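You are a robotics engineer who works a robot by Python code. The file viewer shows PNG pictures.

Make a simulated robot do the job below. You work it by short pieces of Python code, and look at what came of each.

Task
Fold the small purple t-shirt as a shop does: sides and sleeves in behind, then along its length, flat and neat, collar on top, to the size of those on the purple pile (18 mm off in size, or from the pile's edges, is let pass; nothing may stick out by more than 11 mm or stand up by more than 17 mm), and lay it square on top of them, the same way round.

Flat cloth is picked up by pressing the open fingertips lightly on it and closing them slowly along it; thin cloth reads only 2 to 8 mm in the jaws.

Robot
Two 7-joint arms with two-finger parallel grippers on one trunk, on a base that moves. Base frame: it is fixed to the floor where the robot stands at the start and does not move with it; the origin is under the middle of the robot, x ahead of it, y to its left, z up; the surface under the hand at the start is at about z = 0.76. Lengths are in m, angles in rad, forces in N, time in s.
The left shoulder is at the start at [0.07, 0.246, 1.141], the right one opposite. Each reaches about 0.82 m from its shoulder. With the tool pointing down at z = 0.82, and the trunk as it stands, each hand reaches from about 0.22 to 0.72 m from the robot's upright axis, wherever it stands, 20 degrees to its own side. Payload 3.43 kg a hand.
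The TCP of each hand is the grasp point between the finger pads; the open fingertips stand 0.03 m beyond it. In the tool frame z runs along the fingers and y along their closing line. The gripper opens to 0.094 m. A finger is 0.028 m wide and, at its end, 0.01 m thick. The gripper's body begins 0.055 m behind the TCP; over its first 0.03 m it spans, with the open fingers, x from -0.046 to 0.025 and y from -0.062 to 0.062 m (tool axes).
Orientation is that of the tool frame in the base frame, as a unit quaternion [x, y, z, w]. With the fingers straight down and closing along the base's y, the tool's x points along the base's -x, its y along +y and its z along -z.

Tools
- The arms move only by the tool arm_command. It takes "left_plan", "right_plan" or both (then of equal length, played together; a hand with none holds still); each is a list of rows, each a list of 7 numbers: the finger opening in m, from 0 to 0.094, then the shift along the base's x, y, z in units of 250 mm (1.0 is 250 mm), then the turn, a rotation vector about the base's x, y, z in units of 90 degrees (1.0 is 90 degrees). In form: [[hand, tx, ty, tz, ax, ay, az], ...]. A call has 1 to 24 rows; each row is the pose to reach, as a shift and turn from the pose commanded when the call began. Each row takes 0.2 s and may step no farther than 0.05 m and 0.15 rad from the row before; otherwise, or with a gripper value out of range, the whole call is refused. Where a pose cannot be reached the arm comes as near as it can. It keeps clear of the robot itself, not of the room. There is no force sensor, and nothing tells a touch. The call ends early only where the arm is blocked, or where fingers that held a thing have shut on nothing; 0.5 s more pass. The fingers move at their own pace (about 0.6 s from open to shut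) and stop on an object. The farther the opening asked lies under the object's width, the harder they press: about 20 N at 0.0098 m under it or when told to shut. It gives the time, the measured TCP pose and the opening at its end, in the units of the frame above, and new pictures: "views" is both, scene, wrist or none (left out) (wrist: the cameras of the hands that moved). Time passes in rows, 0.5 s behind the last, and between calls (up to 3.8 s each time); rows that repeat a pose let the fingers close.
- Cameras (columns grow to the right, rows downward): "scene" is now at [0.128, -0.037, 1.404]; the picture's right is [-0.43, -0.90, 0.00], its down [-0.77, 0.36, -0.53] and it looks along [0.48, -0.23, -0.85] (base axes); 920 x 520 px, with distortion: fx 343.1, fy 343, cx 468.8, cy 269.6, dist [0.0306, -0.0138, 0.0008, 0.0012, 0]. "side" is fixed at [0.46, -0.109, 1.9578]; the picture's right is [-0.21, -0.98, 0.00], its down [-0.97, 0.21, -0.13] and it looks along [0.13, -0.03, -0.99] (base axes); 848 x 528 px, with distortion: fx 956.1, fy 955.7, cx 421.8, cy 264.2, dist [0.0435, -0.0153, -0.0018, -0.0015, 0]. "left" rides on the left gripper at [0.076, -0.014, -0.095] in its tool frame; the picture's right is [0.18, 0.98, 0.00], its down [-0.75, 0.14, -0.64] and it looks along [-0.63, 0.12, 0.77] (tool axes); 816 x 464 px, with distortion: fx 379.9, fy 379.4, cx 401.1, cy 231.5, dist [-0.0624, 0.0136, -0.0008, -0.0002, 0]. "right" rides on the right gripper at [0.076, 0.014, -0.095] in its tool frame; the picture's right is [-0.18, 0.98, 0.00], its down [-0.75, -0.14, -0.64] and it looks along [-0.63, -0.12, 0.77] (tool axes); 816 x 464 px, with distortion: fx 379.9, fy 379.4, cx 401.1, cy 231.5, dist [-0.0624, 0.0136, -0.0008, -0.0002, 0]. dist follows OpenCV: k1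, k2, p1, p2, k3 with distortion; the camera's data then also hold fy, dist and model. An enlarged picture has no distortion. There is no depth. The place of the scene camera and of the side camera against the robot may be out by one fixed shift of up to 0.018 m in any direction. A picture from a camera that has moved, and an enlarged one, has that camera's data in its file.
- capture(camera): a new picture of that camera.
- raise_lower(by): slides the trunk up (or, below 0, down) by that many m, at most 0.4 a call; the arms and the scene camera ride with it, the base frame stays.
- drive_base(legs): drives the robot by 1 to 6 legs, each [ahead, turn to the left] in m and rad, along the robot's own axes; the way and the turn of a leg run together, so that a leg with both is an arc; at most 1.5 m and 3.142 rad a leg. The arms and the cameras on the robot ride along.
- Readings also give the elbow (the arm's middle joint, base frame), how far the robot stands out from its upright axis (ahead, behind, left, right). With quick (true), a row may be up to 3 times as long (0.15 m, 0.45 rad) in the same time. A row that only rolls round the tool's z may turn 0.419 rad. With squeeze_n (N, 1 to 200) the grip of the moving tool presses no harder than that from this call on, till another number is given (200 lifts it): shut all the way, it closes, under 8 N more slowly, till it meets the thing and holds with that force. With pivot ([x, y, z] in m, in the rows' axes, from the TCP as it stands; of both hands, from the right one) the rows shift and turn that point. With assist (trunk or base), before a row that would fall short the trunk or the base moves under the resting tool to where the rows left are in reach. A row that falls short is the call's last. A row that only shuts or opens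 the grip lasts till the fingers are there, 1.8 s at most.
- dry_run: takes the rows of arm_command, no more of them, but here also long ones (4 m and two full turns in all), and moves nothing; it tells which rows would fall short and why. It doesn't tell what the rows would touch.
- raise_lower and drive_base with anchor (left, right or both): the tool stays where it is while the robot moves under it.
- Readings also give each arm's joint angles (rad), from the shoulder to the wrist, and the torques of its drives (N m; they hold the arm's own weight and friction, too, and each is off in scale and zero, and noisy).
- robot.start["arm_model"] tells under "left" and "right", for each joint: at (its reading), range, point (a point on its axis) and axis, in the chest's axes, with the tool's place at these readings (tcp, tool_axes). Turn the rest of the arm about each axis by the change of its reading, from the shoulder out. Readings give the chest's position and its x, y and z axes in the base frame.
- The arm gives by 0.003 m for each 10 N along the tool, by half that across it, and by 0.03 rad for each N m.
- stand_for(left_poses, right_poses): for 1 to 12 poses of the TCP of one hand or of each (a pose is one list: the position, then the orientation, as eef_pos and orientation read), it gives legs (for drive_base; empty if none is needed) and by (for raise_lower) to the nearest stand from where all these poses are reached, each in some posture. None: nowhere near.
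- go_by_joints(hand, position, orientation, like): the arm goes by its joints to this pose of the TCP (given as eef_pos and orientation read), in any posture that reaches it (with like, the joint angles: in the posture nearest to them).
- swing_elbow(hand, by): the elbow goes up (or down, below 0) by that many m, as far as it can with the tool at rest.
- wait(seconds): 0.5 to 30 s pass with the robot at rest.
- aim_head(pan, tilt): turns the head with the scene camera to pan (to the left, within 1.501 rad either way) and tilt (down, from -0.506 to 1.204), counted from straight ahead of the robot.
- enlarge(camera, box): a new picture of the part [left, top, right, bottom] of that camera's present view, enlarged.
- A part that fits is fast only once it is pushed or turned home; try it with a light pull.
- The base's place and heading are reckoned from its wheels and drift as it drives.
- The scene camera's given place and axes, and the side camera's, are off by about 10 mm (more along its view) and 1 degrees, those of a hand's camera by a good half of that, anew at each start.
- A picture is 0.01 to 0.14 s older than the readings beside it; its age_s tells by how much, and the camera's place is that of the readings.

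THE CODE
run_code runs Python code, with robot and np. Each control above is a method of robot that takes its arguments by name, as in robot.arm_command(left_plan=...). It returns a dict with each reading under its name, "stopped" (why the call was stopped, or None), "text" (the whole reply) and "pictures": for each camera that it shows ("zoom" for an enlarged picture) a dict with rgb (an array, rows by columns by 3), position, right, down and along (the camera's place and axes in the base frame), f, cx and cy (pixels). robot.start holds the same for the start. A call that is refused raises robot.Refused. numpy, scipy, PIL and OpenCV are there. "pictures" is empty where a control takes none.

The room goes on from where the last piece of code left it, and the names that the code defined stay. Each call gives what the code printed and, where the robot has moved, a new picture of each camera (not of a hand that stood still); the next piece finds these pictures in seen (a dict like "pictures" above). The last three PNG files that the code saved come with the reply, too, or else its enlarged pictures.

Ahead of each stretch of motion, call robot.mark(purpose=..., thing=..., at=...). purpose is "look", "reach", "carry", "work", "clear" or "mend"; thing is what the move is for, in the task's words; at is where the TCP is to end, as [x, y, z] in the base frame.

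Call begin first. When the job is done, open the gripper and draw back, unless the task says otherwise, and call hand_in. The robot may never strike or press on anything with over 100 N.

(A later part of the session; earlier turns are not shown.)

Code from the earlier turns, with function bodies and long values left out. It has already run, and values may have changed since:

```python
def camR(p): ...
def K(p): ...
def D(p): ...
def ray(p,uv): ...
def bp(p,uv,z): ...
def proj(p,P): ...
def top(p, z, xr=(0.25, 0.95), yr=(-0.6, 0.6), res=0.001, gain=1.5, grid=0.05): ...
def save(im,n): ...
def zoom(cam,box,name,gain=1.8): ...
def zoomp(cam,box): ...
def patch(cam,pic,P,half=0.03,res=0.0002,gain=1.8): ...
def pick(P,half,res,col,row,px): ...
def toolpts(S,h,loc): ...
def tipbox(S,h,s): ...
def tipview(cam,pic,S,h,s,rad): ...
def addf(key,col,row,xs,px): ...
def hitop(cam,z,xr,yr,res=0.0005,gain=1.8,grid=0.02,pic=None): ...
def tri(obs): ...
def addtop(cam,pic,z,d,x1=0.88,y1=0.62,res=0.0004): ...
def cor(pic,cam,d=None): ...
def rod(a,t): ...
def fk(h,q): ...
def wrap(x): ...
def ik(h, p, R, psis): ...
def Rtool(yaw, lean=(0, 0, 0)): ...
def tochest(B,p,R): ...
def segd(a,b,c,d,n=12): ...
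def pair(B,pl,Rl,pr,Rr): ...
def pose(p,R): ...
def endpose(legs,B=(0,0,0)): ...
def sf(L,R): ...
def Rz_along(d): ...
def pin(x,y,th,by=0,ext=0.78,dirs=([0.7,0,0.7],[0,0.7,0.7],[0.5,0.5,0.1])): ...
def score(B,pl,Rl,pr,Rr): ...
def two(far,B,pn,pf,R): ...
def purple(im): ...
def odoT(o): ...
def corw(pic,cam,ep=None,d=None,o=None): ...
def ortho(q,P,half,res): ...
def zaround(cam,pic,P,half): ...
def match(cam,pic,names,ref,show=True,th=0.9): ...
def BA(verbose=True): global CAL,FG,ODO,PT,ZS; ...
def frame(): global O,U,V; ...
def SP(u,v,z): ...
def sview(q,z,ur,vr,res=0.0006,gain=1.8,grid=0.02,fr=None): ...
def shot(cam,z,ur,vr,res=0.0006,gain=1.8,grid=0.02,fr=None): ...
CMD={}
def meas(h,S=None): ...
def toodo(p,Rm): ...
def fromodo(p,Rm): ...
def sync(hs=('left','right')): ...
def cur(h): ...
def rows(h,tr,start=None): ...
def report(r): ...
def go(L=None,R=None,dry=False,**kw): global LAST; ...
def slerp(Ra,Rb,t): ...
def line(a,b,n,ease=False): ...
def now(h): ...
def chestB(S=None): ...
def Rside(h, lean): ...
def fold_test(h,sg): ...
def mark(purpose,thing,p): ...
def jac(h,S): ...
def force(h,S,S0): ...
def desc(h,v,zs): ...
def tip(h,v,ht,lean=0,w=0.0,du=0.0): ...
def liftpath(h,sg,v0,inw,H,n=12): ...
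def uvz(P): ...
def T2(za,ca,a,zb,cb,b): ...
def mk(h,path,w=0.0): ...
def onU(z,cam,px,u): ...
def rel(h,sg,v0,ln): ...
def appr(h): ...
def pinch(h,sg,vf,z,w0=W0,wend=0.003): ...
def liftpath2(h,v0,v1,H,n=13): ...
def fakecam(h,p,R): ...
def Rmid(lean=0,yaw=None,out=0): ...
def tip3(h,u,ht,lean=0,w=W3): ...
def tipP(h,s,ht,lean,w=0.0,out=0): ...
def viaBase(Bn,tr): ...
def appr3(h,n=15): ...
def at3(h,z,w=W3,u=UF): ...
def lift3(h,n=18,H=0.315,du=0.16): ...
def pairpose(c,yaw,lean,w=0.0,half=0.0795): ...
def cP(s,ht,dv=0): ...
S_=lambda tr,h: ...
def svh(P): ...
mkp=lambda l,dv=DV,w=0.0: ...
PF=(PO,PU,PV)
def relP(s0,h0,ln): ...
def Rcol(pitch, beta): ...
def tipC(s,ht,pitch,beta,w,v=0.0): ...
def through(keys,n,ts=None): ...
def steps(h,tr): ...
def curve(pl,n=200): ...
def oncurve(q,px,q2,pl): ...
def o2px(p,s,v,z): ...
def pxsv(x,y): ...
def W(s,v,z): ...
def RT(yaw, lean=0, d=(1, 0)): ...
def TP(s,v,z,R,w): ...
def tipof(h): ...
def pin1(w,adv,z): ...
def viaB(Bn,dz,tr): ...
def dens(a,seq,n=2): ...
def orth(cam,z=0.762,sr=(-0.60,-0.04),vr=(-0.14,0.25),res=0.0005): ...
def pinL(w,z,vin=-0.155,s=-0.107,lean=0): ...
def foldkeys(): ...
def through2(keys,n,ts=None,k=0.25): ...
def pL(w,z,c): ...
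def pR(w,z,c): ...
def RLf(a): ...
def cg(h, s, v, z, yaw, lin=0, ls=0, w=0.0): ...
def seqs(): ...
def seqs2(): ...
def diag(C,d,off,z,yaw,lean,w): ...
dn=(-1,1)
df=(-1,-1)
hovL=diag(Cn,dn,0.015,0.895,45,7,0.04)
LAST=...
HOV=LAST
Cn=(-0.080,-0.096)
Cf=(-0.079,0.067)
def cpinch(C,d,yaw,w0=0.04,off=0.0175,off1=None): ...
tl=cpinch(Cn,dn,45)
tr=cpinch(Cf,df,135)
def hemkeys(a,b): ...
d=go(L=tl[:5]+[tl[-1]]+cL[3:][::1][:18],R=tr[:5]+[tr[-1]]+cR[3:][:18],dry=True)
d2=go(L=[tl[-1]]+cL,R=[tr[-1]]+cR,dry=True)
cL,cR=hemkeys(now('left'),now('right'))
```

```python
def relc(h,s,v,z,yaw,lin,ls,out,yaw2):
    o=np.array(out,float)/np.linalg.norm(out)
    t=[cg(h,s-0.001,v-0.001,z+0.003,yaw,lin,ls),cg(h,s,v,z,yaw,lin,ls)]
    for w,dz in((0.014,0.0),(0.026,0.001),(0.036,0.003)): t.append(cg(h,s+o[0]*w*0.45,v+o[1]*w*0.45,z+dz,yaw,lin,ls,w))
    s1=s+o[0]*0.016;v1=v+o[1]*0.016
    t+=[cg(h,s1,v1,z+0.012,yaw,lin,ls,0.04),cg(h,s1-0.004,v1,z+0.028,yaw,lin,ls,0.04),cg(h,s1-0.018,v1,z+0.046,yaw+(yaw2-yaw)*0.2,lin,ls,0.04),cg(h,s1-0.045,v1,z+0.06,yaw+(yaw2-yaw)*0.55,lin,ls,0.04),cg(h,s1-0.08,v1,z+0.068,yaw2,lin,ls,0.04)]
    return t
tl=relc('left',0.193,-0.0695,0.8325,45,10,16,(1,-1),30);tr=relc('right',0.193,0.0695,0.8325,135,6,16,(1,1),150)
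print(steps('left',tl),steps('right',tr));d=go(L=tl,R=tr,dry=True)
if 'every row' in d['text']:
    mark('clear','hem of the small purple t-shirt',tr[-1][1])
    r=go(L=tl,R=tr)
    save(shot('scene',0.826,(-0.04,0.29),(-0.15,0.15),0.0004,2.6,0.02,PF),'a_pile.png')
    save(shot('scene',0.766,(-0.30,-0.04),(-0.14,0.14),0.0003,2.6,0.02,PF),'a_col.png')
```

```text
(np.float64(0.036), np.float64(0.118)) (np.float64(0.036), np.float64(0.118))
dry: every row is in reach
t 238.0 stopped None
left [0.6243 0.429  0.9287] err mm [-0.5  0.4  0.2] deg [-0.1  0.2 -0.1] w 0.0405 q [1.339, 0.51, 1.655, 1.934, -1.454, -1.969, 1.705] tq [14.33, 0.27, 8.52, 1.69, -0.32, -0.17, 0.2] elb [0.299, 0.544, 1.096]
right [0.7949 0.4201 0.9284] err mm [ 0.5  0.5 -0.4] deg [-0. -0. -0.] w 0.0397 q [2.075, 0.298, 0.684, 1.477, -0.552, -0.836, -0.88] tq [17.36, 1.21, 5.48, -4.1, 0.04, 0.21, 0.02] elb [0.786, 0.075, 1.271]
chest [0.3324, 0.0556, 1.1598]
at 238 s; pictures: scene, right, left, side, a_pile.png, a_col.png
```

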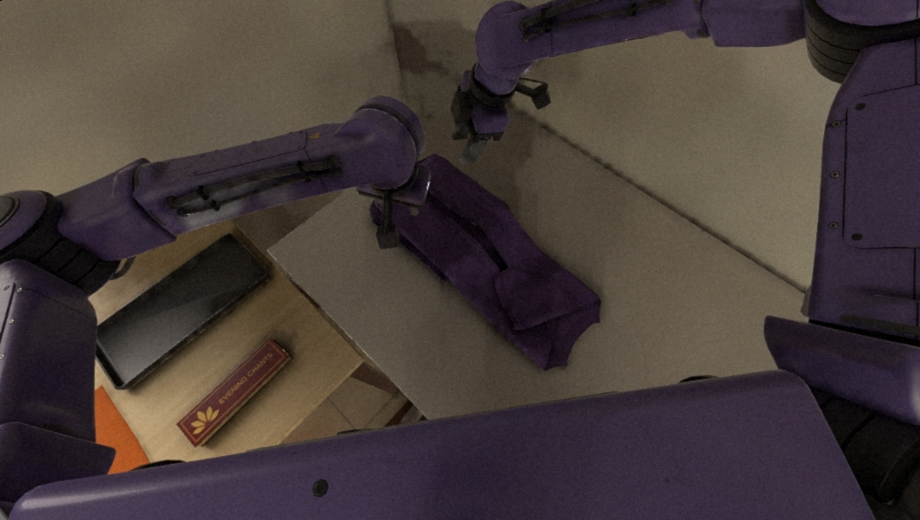

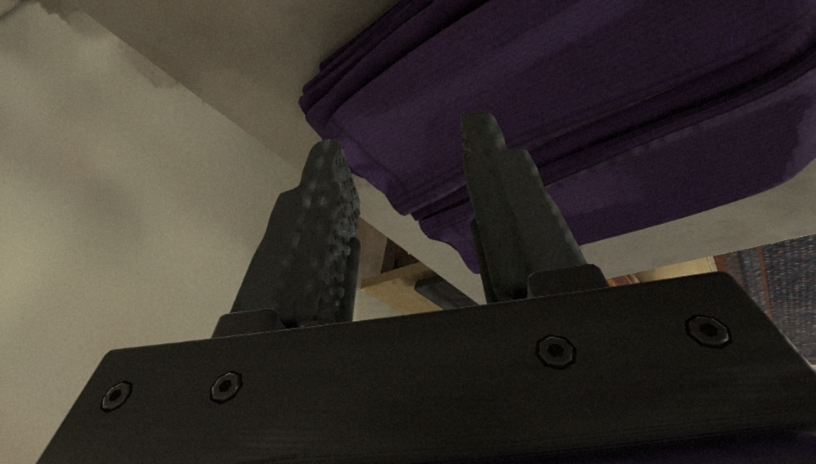

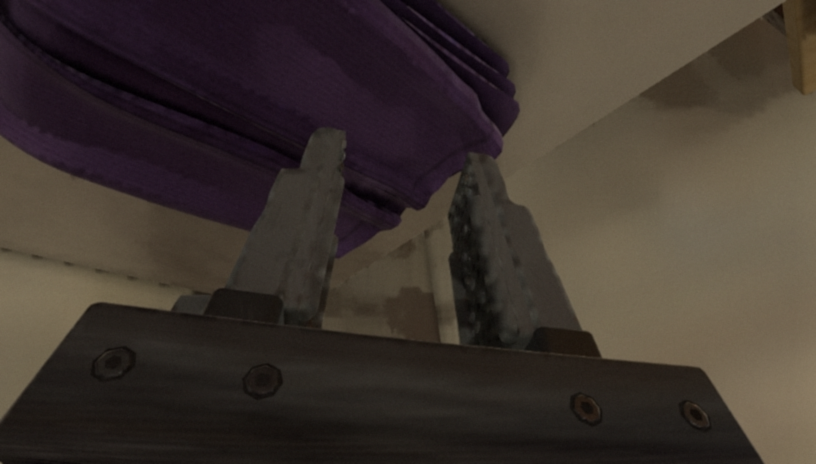

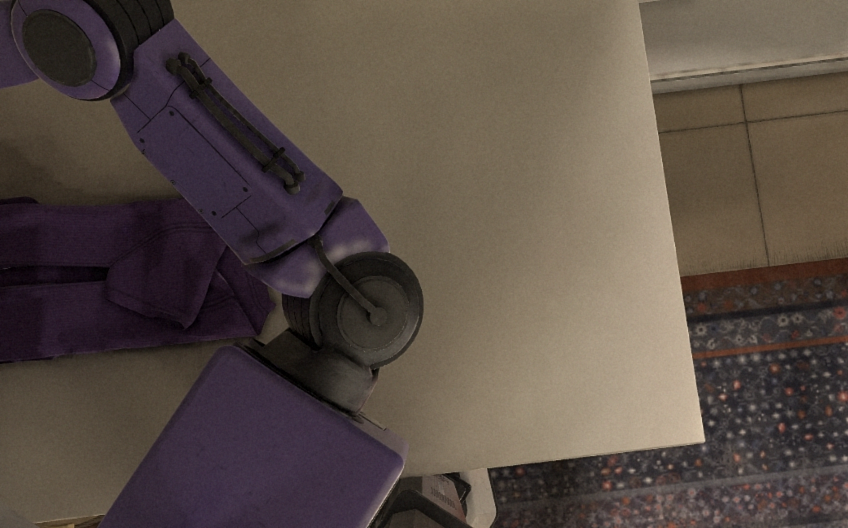

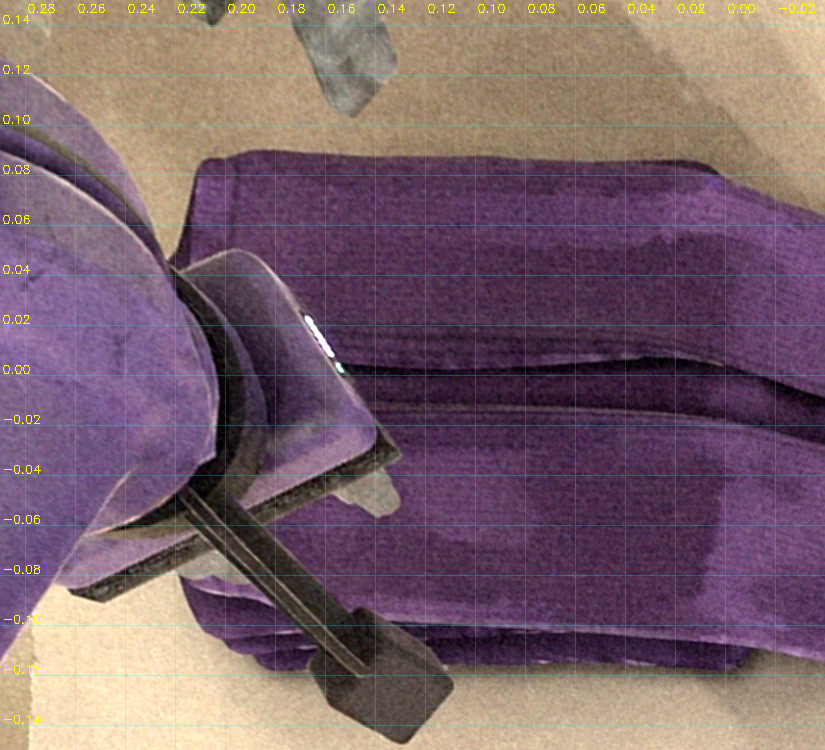

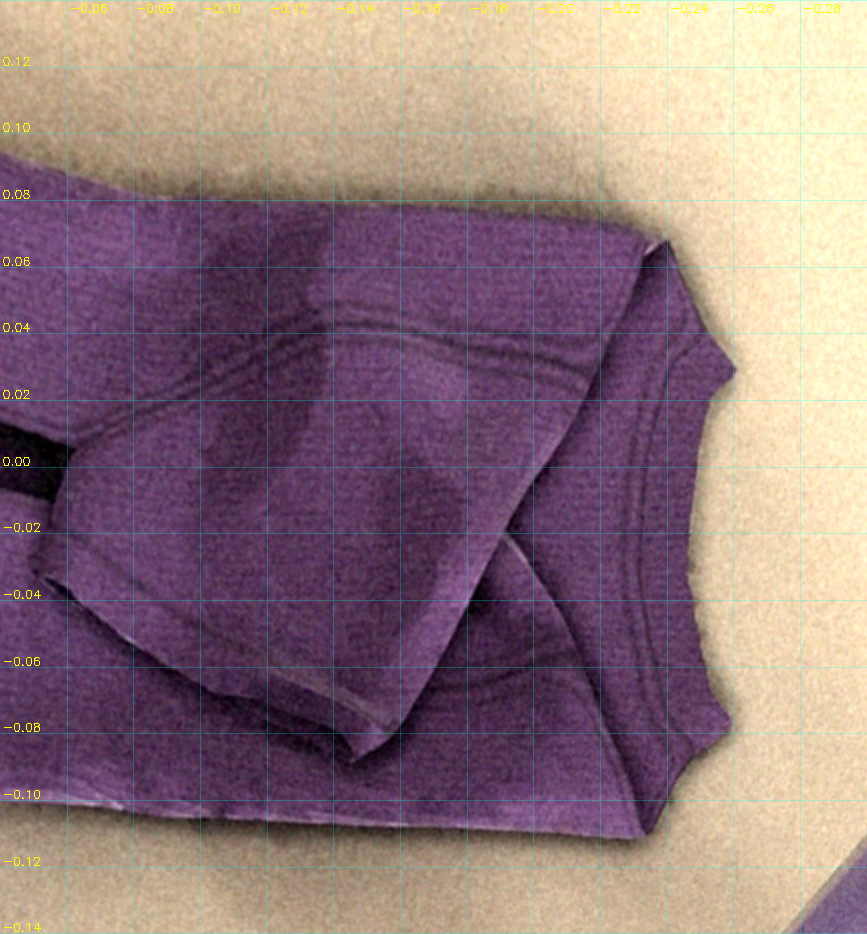

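```python
Sn=(-0.234,-0.111);Sf=(-0.237,0.069);en=(0.643,0.766);ef=(0.643,-0.766)
hL=diag(Sn,en,0.0175,0.805,-50,7,0.04);hR=diag(Sf,ef,0.0175,0.805,230,7,0.04)
aL=through2([now('left'),cg('left',-0.06,-0.095,0.89,-10,9,11,0.04),cg('left',-0.18,-0.098,0.85,-40,7,6,0.04),hL],16,[0,0.45,0.8,1],0.4)
aR=through2([now('right'),cg('right',-0.06,0.075,0.89,190,6,11,0.04),cg('right',-0.18,0.061,0.85,220,6,6,0.04),hR],16,[0,0.45,0.8,1],0.4)
print(steps('left',aL),steps('right',aR))
pl_=cpinch(Sn,en,-50,0.04,0.0175,0.031);pr_=cpinch(Sf,ef,230,0.04,0.0175,0.031)
def flip(a,b,n=24,hw=0.0665,vc=-0.003):
    P=[(-0.192,0.83,-0.019),(-0.14,0.92,-0.014),(-0.072,1.005,-0.008),(-0.005,1.046,vc),(0.06,1.003,vc),(0.125,0.937,vc),(0.17,0.882,vc),(0.188,0.856,vc)]
    yl=[-40,-24,-10,2,14,28,42,50];li=[9,13,15,15,15,14,13,12];ri=[8,11,13,13,11,9,7,6];lsl=[8,11,9,3,-3,-6,-6,-5];lsr=[8,11,9,4,2,3,5,6]
    kL=[a]+[cg('left',s,v-hw,z,y,i,l) for (s,z,v),y,i,l in zip(P,yl,li,lsl)]
    kR=[b]+[cg('right',s,v+hw,z,180-y,i,l) for (s,z,v),y,i,l in zip(P,yl,ri,lsr)]
    ts=np.r_[0,np.cumsum([0.08,0.105,0.105,0.08,0.08,0.095,0.078,0.04])];ts/=ts[-1]
    return through2(kL,n,ts,0.35),through2(kR,n,ts,0.35)
fL,fR=flip(pl_[-1],pr_[-1])
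print(steps('left',aL+pl_+fL),steps('right',aR+pr_+fR))
go(L=aL+pl_[4::2],R=aR+pr_[4::2],dry=True)
go(L=aL[3::4]+[pl_[4],pl_[-1]]+fL[1:12:2]+fL[12:],R=aR[3::4]+[pr_[4],pr_[-1]]+fR[1:12:2]+fR[12:],dry=True)
```

```text
(np.float64(0.029), np.float64(0.124)) (np.float64(0.029), np.float64(0.124))
(np.float64(0.036), np.float64(0.124)) (np.float64(0.036), np.float64(0.124))
dry: left hand would fall short: row 17 (row 17: the arm would meet the robot's body; short by 0.014 m and 0.0 rad; another posture of the arm reaches the last pose; with assist the robot looks for a place from which the rows are in reach)
dry: left hand would fall short: row 5 (row 5: the arm would meet the robot's body; short by 0.014 m and 0.0 rad; another posture of the arm reaches the last pose; with assist the robot looks for a place from which the rows are in reach)
at 238 s; pictures: scene, side
```

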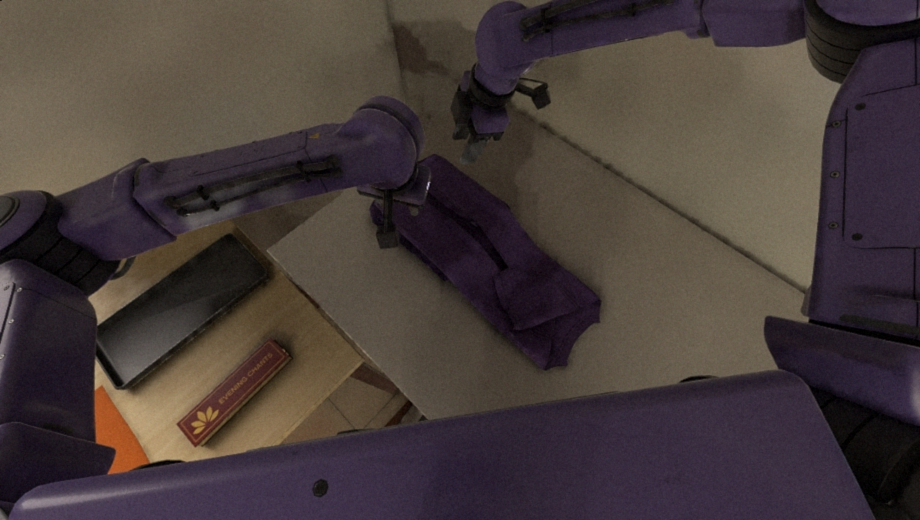

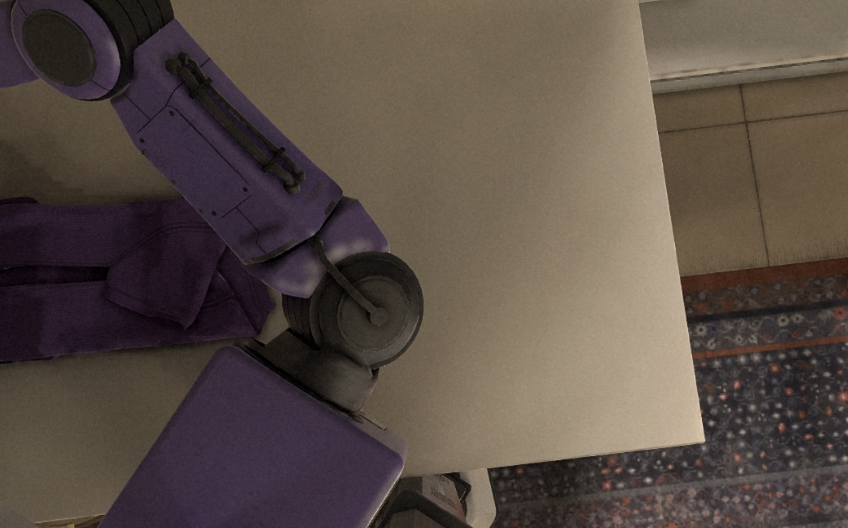

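```python
def cpinch2(C,d,yaw,lean,ld=None,w0=0.04,off=0.0175,off1=0.031,z0=0.7608,z1=0.762):
    d=np.array(d,float);d/=np.linalg.norm(d);R=RT(yaw,lean,d if ld is None else ld)
    f=lambda o,z,w:TP(C[0]+o*d[0],C[1]+o*d[1],z,R,w)
    t=[f(off,z,w0) for z in(0.792,0.779,0.769,0.764,z0,z0)]
    ws=[w0-(w0-0.013)*k/4 for k in(1,2,3,4)]
    return t+[f(off+(off1-off)*(w0-w)/w0,z0+(z1-z0)*(w0-w)/w0,w) for w in ws]+[f(off1,z1,0)]*3
B=chestB()
for lean,ld,dz in[(4,None,0),(0,None,0),(6,(0,1),0),(7,None,-0.03),(7,None,0.04),(4,None,-0.02)]:
    p_=cpinch2(Sn,en,-50,lean,ld)
    print(lean,ld,dz);go(L=viaB(B[:3],dz,aL[1::2]+p_[1:6:2]+p_[-1:]),R=viaB(B[:3],dz,aR[1::2]+pr_[1:6:2]+pr_[-1:]),dry=True)
```

```text
4 None 0
dry: every row is in reach
0 None 0
dry: every row is in reach
6 (0, 1) 0
dry: every row is in reach
7 None -0.03
dry: every row is in reach
7 None 0.04
dry: every row is in reach
4 None -0.02
dry: every row is in reach
at 238 s; pictures: scene, side
```

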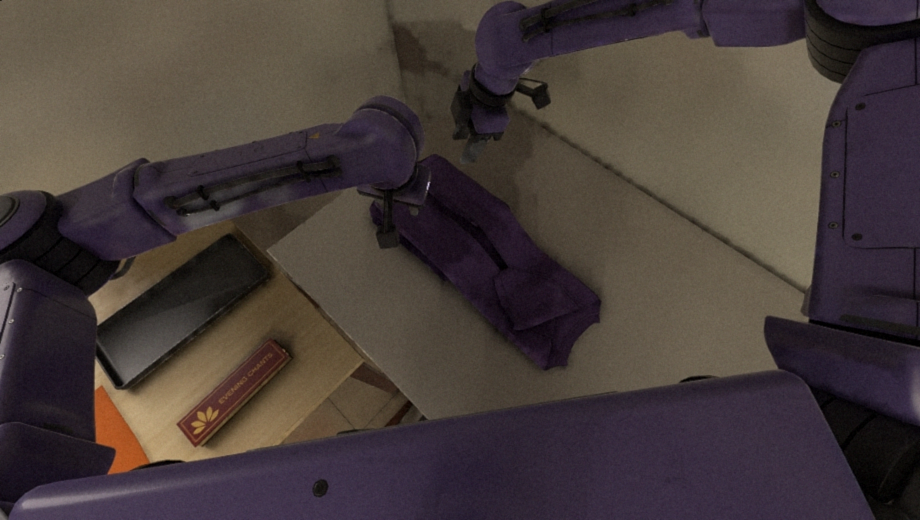

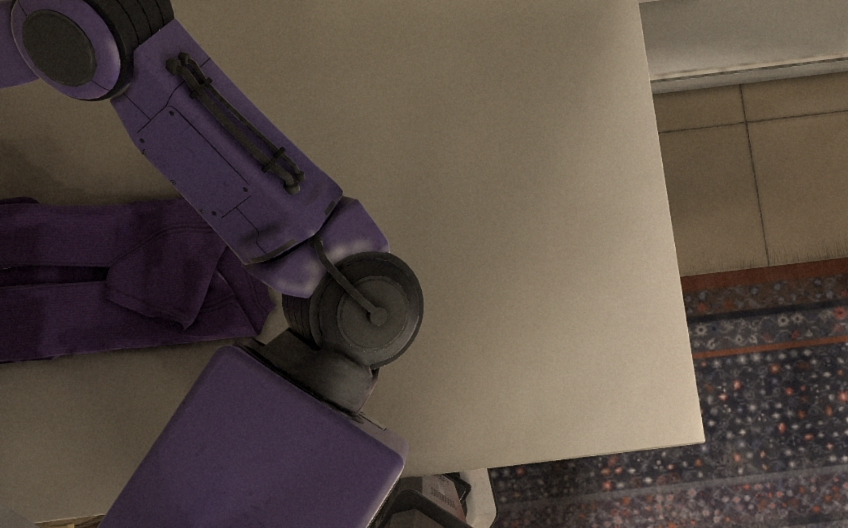

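```python
hL=diag(Sn,en,0.0175,0.805,-50,5,0.04)
aL=through2([now('left'),cg('left',-0.06,-0.095,0.89,-10,9,10,0.04),cg('left',-0.18,-0.098,0.85,-40,6,5,0.04),hL],16,[0,0.45,0.8,1],0.4)
d=go(L=aL,R=aR,dry=True)
if 'every row' in d['text']:
    mark('reach','shoulder corners of the small purple t-shirt',hR[1])
    r=go(L=aL,R=aR);HOV=r
    save(np.hstack([shot(c,0.765,(-0.28,-0.17),(-0.135,0.10),0.00025,2.8,0.02,PF) for c in('left','right')]),'a_col.png')
    save(shot('scene',0.828,(-0.04,0.29),(-0.15,0.15),0.0004,2.6,0.02,PF),'a_pile.png')
```

```text
dry: every row is in reach
t 242.2 stopped None
left [0.5936 0.0891 0.8344] err mm [ 0.3 -0.  -0.1] deg [-0.1  0.1  0.1] w 0.0405 q [1.054, -0.234, 1.41, 1.744, -1.477, -2.028, 0.944] tq [8.57, -4.13, 7.66, 4.26, -0.12, -0.13, 0.25] elb [0.435, 0.381, 1.014]
right [0.7514 0.0767 0.8345] err mm [ 0.5 -0.5  0.1] deg [-0.   0.1  0.3] w 0.0397 q [2.69, 1.319, -0.126, 2.414, -1.499, -1.073, -1.948] tq [6.1, -7.77, 5.47, 1.55, 0.1, 0.03, 0.0] elb [0.801, -0.218, 1.202]
chest [0.3326, 0.0549, 1.1588]
at 242 s; pictures: scene, right, left, side, a_col.png, a_pile.png
```

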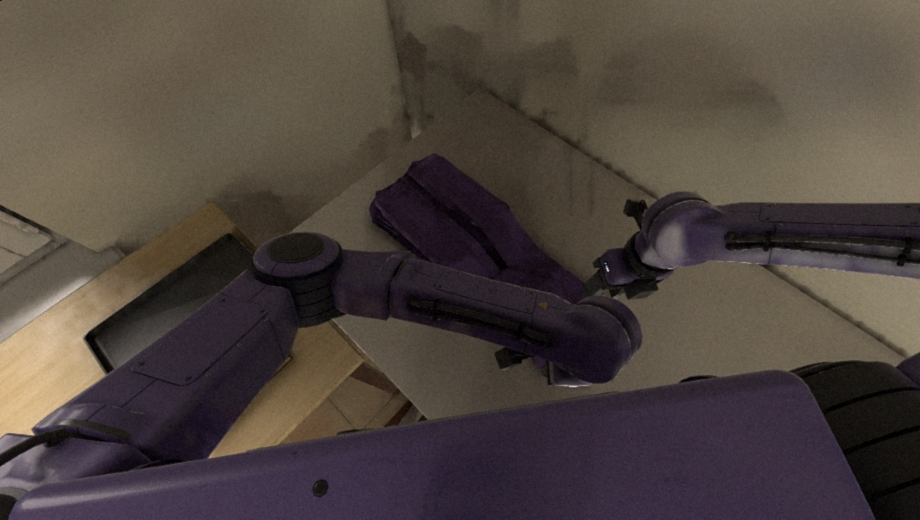

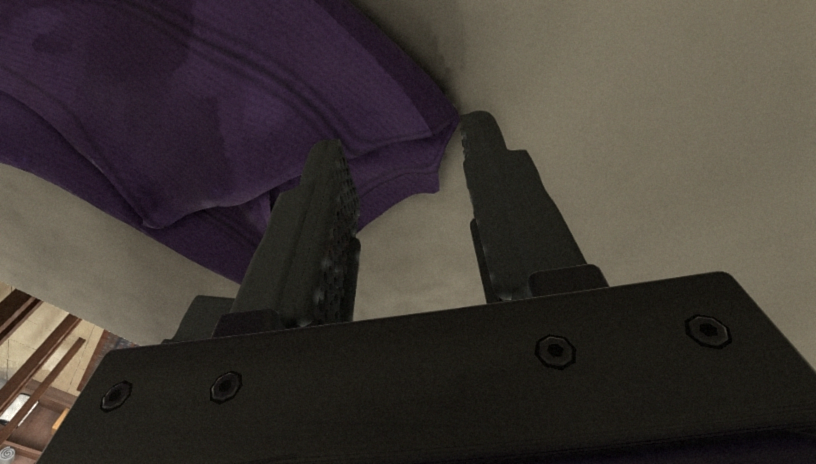

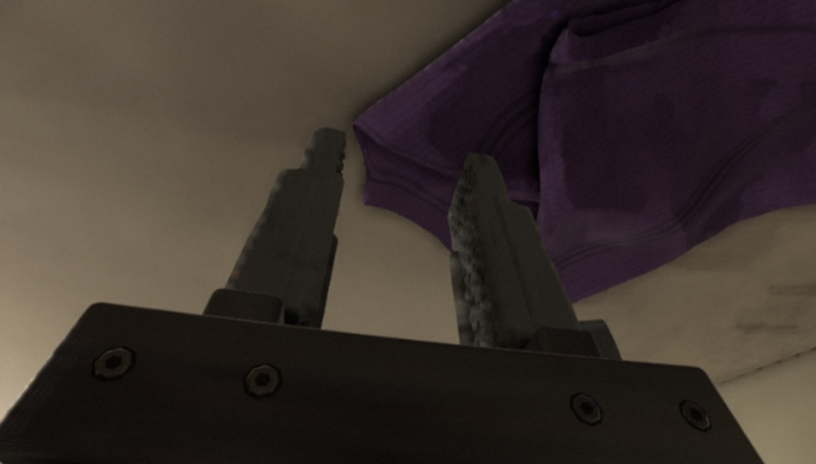

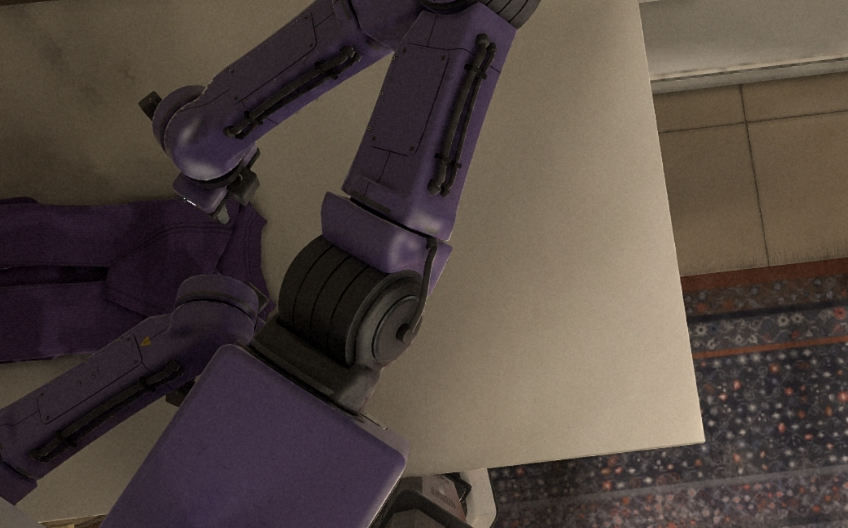

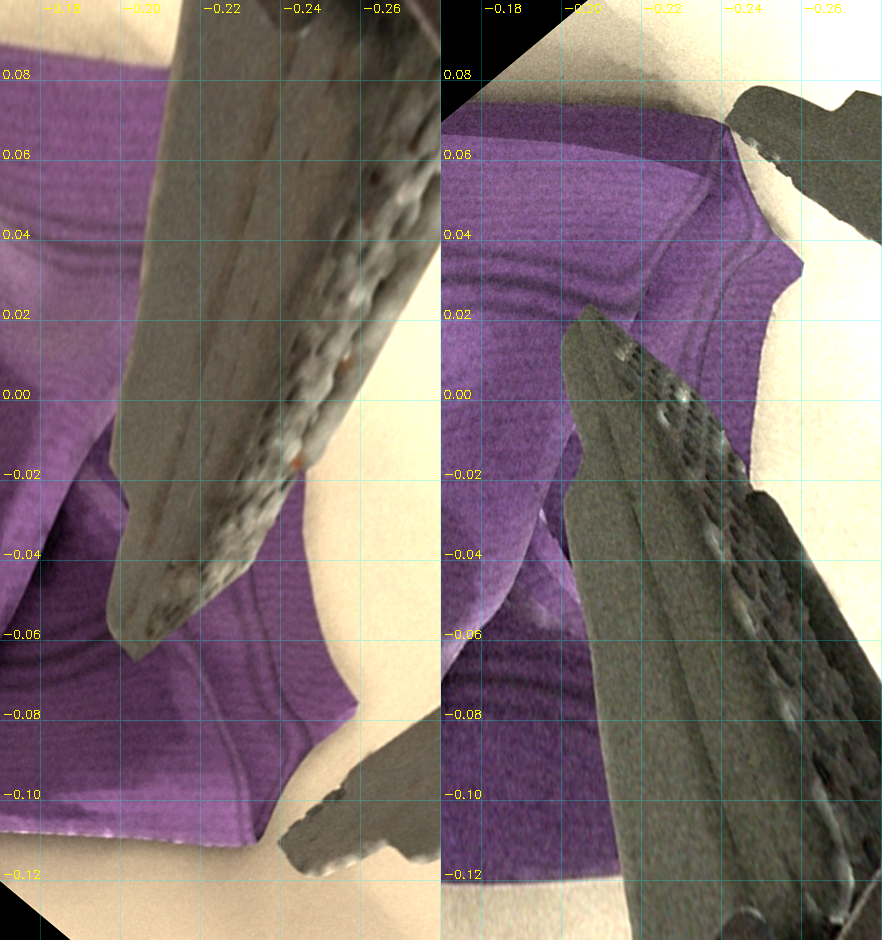

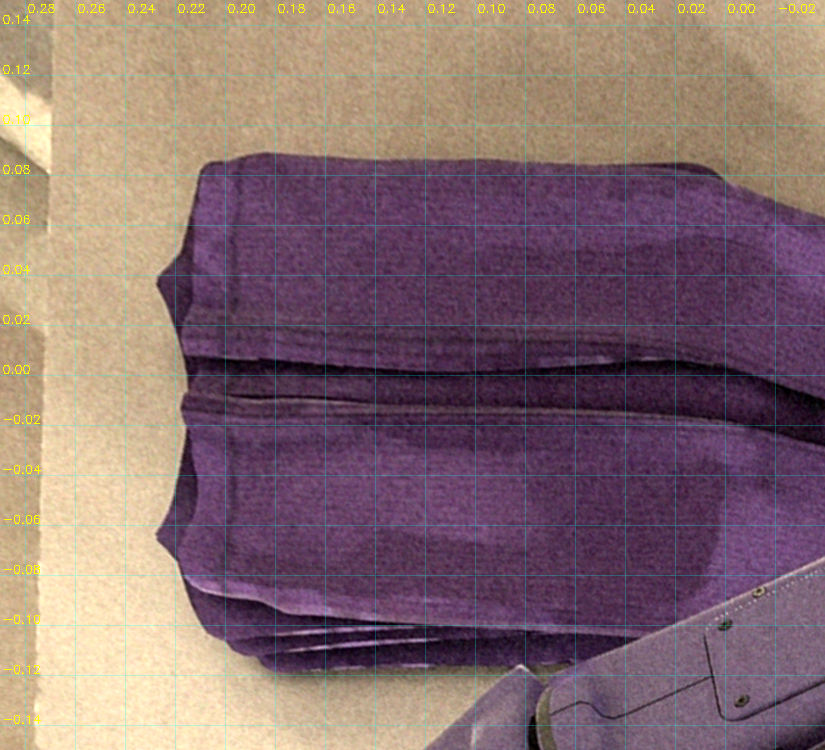

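```python
c=proj(corw(seen['scene'],'scene'),[W(0.17,-0.03,0.82)])[0]
_=zoom('scene',[c[0]-77,c[1]-45,c[0]+77,c[1]+45],'a_s.png',3.0)
_=zoom('left',[320,70,520,230],'a_l.png',3.0)
_=zoom('right',[320,40,520,200],'a_r.png',3.0)
```

```text
at 242 s; pictures: a_s.png, a_l.png, a_r.png
```

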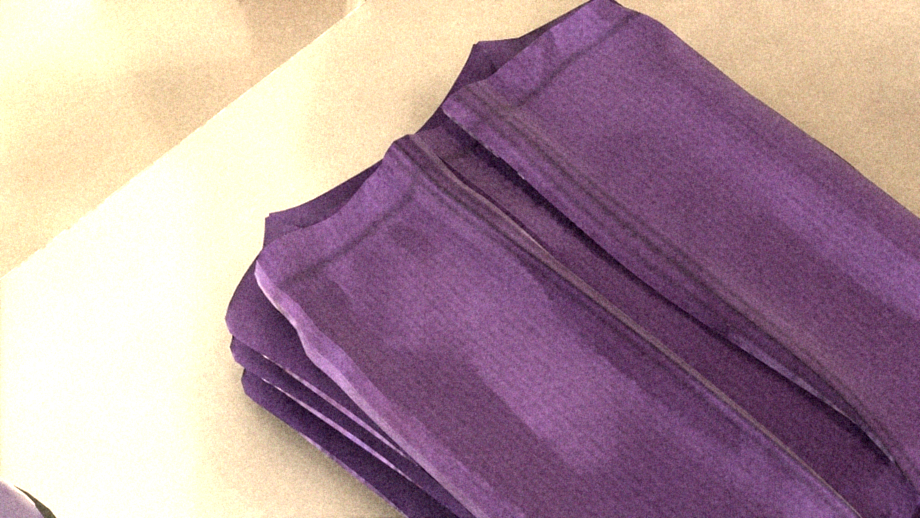

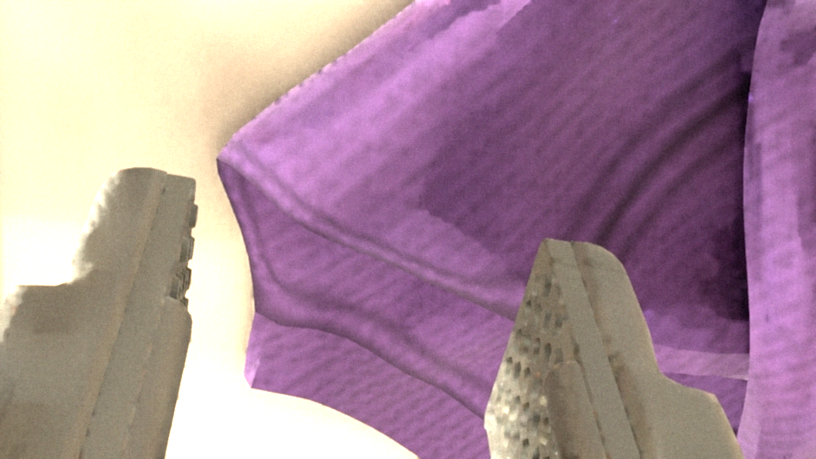

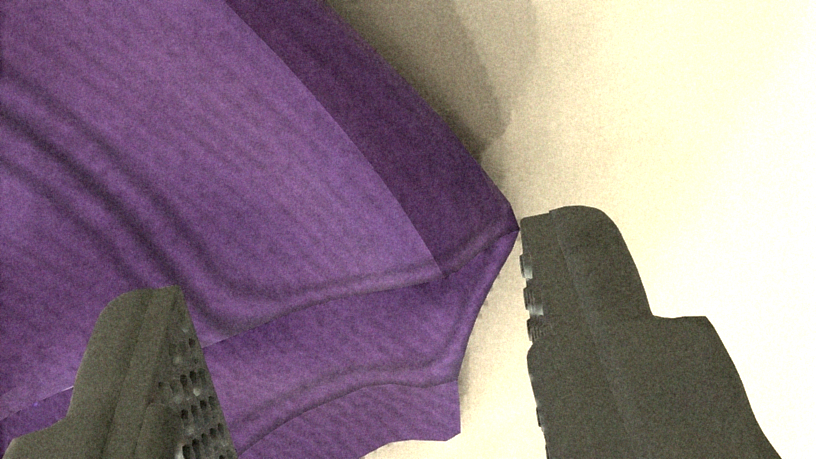

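```python
Sn=(-0.2345,-0.111);Sf=(-0.240,0.069)
pl_=cpinch2(Sn,en,-50,5,z0=0.7604,z1=0.7618);pr_=cpinch2(Sf,ef,230,7,z0=0.7606,z1=0.7618)
fL,fR=flip(pl_[-1],pr_[-1])
d=go(L=pl_,R=pr_,dry=True);d2=go(L=[pl_[2],pl_[-1]]+fL[1::2][:6]+fL[12:],R=[pr_[2],pr_[-1]]+fR[1::2][:6]+fR[12:],dry=True)
if 'every row' in d['text'] and 'every row' in d2['text']:
    mark('reach','shoulder corners of the small purple t-shirt',pr_[-1][1])
    r=go(L=pl_,R=pr_);print(force('left',r,HOV),force('right',r,HOV))
    _=zoom('left',[280,40,560,240],'a_l.png',3.0)
    _=zoom('right',[250,20,530,220],'a_r.png',3.0)
```

```text
dry: every row is in reach
dry: every row is in reach
t 245.1 stopped None
left [0.6029 0.0952 0.7933] err mm [-1.2 -1.6  2. ] deg [ 0.1 -0.1  0.1] w 0.005 q [0.991, -0.223, 1.358, 1.649, -1.607, -1.913, 0.826] tq [8.58, -2.89, 5.83, 2.87, -0.31, -0.26, 0.2] elb [0.427, 0.376, 0.999]
right [0.7404 0.0842 0.793 ] err mm [-0.4  0.8  1.8] deg [0.2 0.1 0.1] w 0.0044 q [2.196, 1.265, 0.227, 2.344, -1.674, -0.956, -1.852] tq [5.58, -4.59, 3.98, 1.56, 0.22, 0.07, -0.05] elb [0.821, -0.187, 1.186]
chest [0.3316, 0.0547, 1.1601]
[-1.2  0.7  5.8] [-0.2 -2.1  5.9]
at 245 s; pictures: scene, right, left, side, a_l.png, a_r.png
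```

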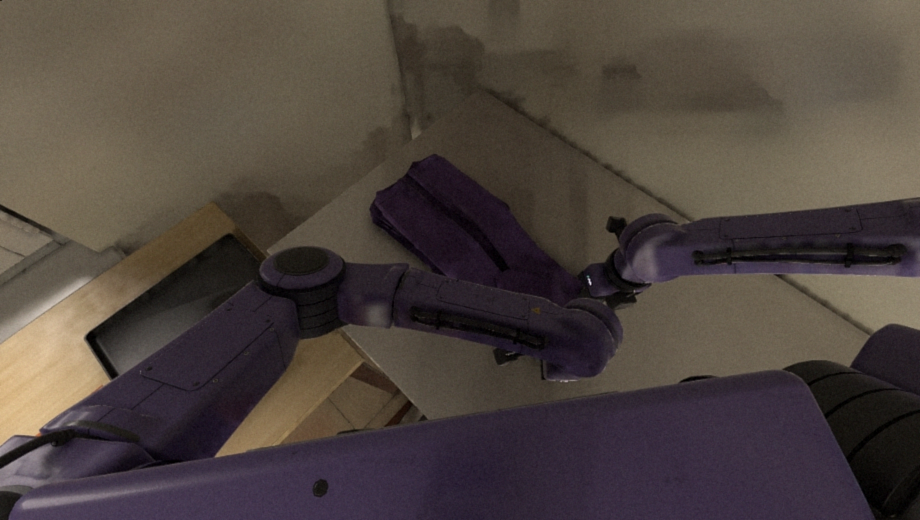

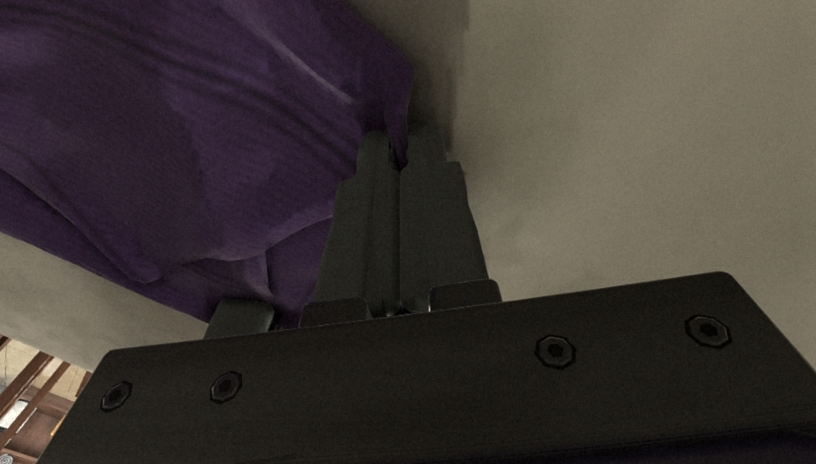

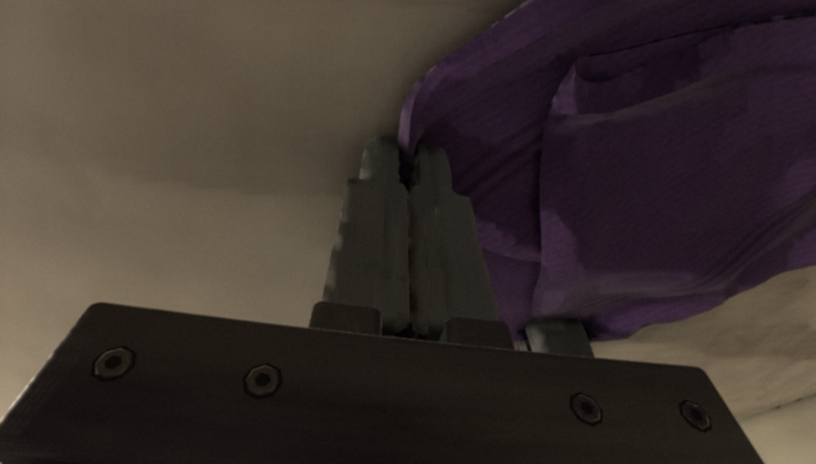

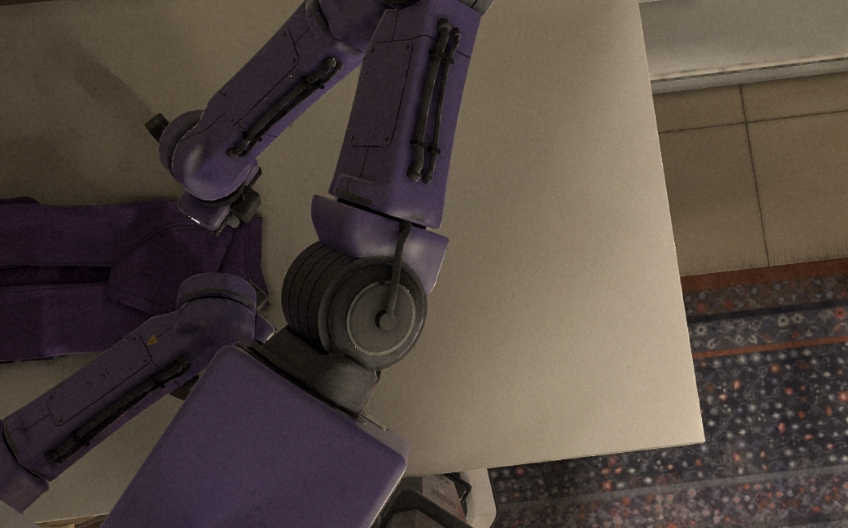

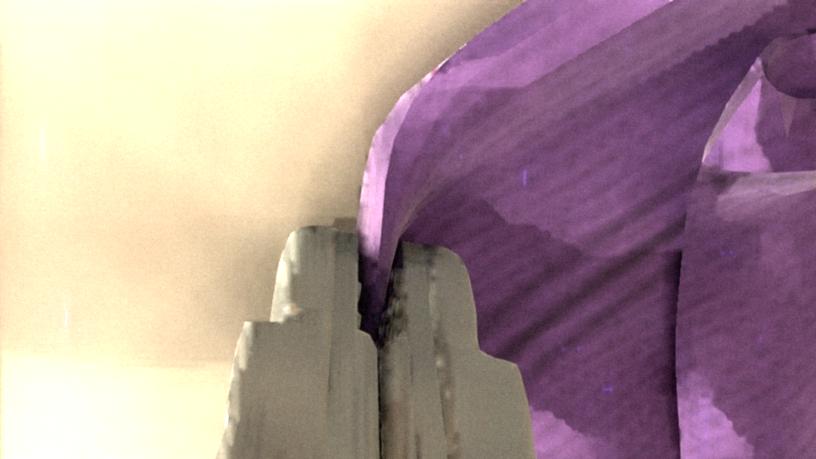

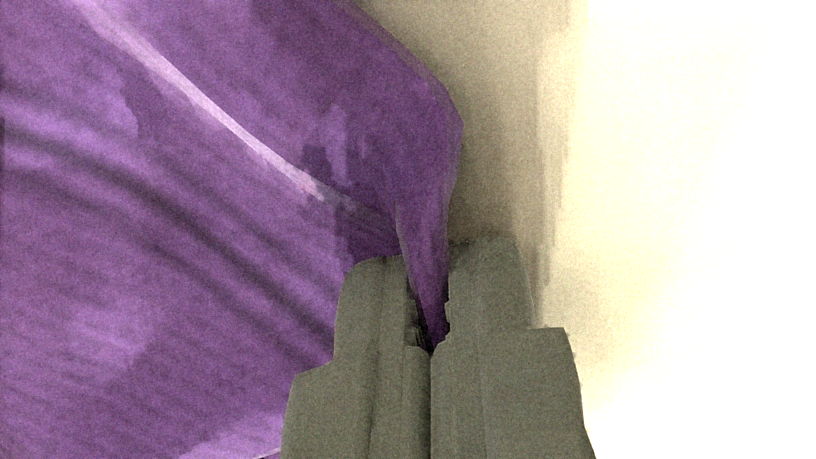

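```python
fL,fR=flip(now('left'),now('right'))
print(steps('left',fL),steps('right',fR));d=go(L=fL,R=fR,dry=True)
if 'every row' in d['text']:
    mark('work','collar half of the small purple t-shirt, over onto the pile',fR[-1][1])
    r=go(L=fL,R=fR)
    save(shot('scene',0.838,(-0.08,0.29),(-0.15,0.15),0.0004,2.6,0.02,PF),'a_pile.png')
    c=proj(corw(seen['scene'],'scene'),[W(0.10,0.0,0.82)])[0]
    _=zoom('scene',[c[0]-125,c[1]-75,c[0]+125,c[1]+75],'a_s.png',2.8)
```

```text
(np.float64(0.036), np.float64(0.104)) (np.float64(0.036), np.float64(0.098))
dry: every row is in reach
t 250.4 stopped None
left [0.6388 0.5021 0.8849] err mm [-0.2 -0.2  0.1] deg [ 0.2  0.1 -0. ] w 0.0046 q [1.038, 0.557, 2.0, 1.609, -1.382, -1.796, 1.499] tq [15.39, 1.94, 7.81, 4.01, -0.09, 0.21, 0.28] elb [0.268, 0.532, 1.034]
right [0.78   0.4899 0.8851] err mm [-0.7  0.7 -0.2] deg [ 0.1 -0.   0. ] w 0.0042 q [1.834, -0.112, 0.536, 0.866, -0.099, -1.164, -0.618] tq [19.1, 1.52, 2.88, -6.02, 0.07, 0.08, 0.05] elb [0.72, 0.172, 1.205]
chest [0.3323, 0.0551, 1.1602]
at 251 s; pictures: scene, right, left, side, a_pile.png, a_s.png
```

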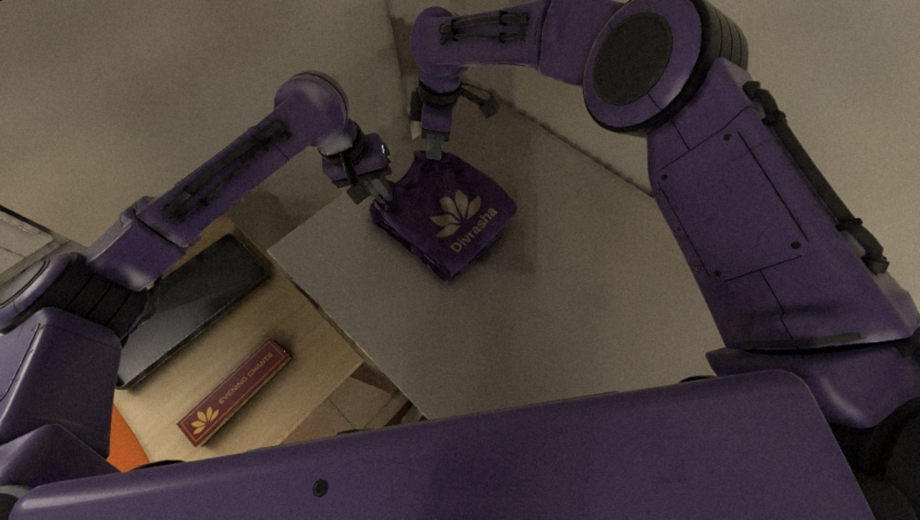

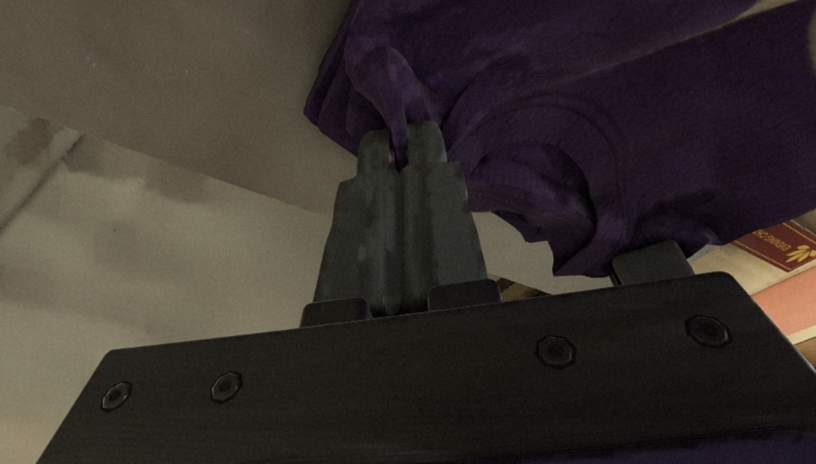

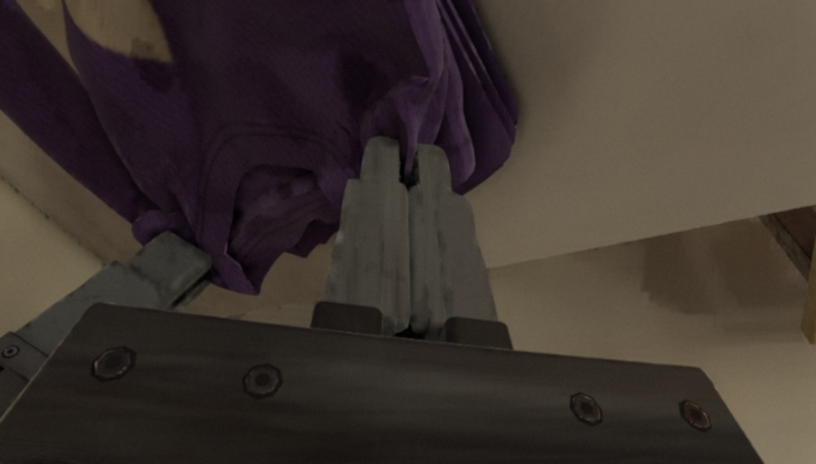

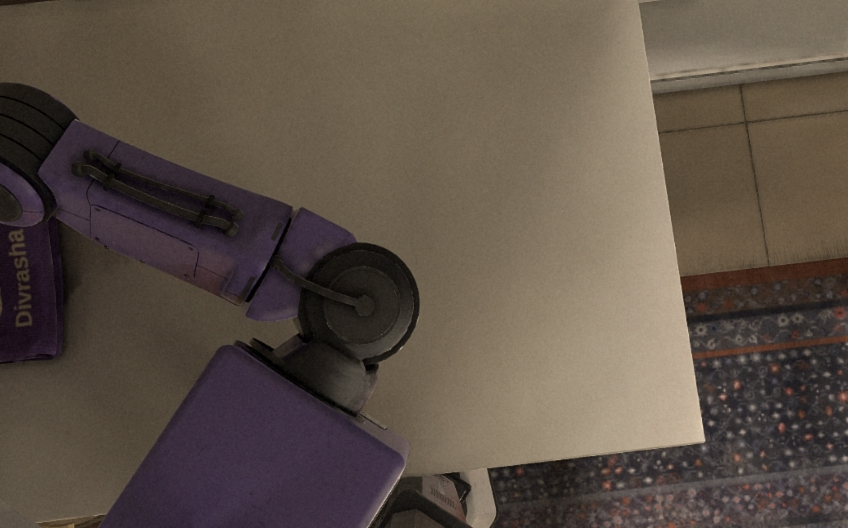

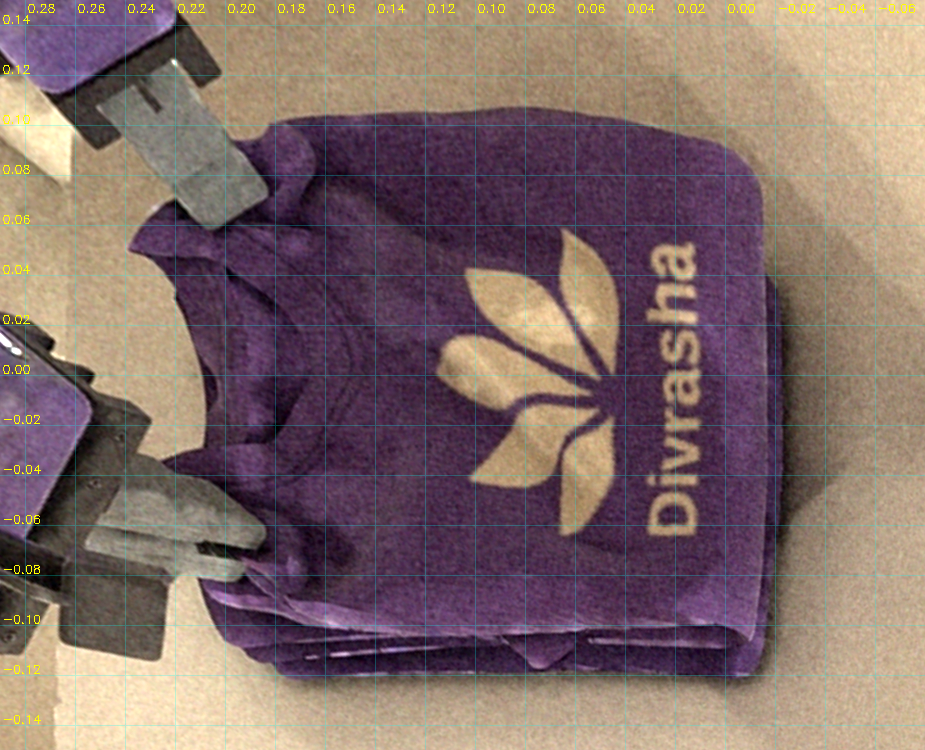

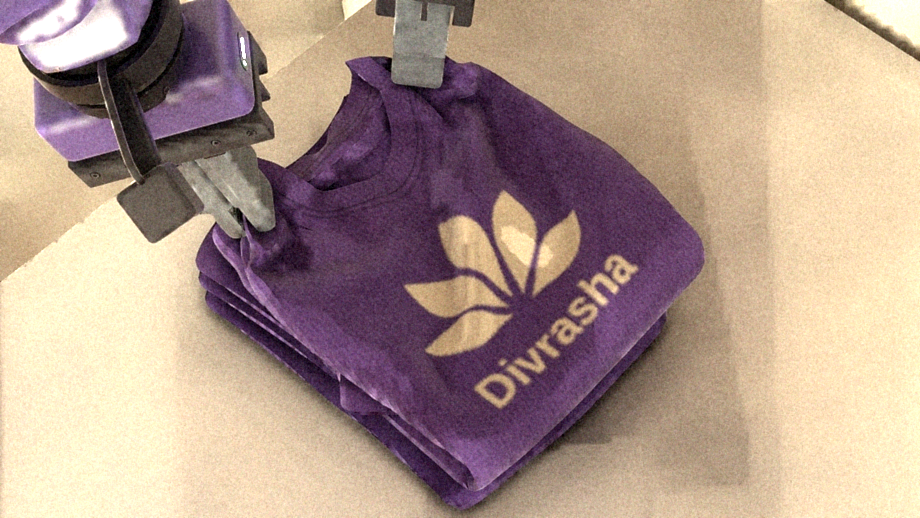

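```python
_=zoom('left',[100,0,560,300],'a_l.png',3.2)
_=zoom('right',[280,0,816,310],'a_r.png',3.2)
c=proj(corw(seen['scene'],'scene'),[W(0.08,-0.10,0.825)])[0]
_=zoom('scene',[c[0]-77,c[1]-45,c[0]+77,c[1]+45],'a_s.png',3.0)
```

```text
at 251 s; pictures: a_l.png, a_r.png, a_s.png
```

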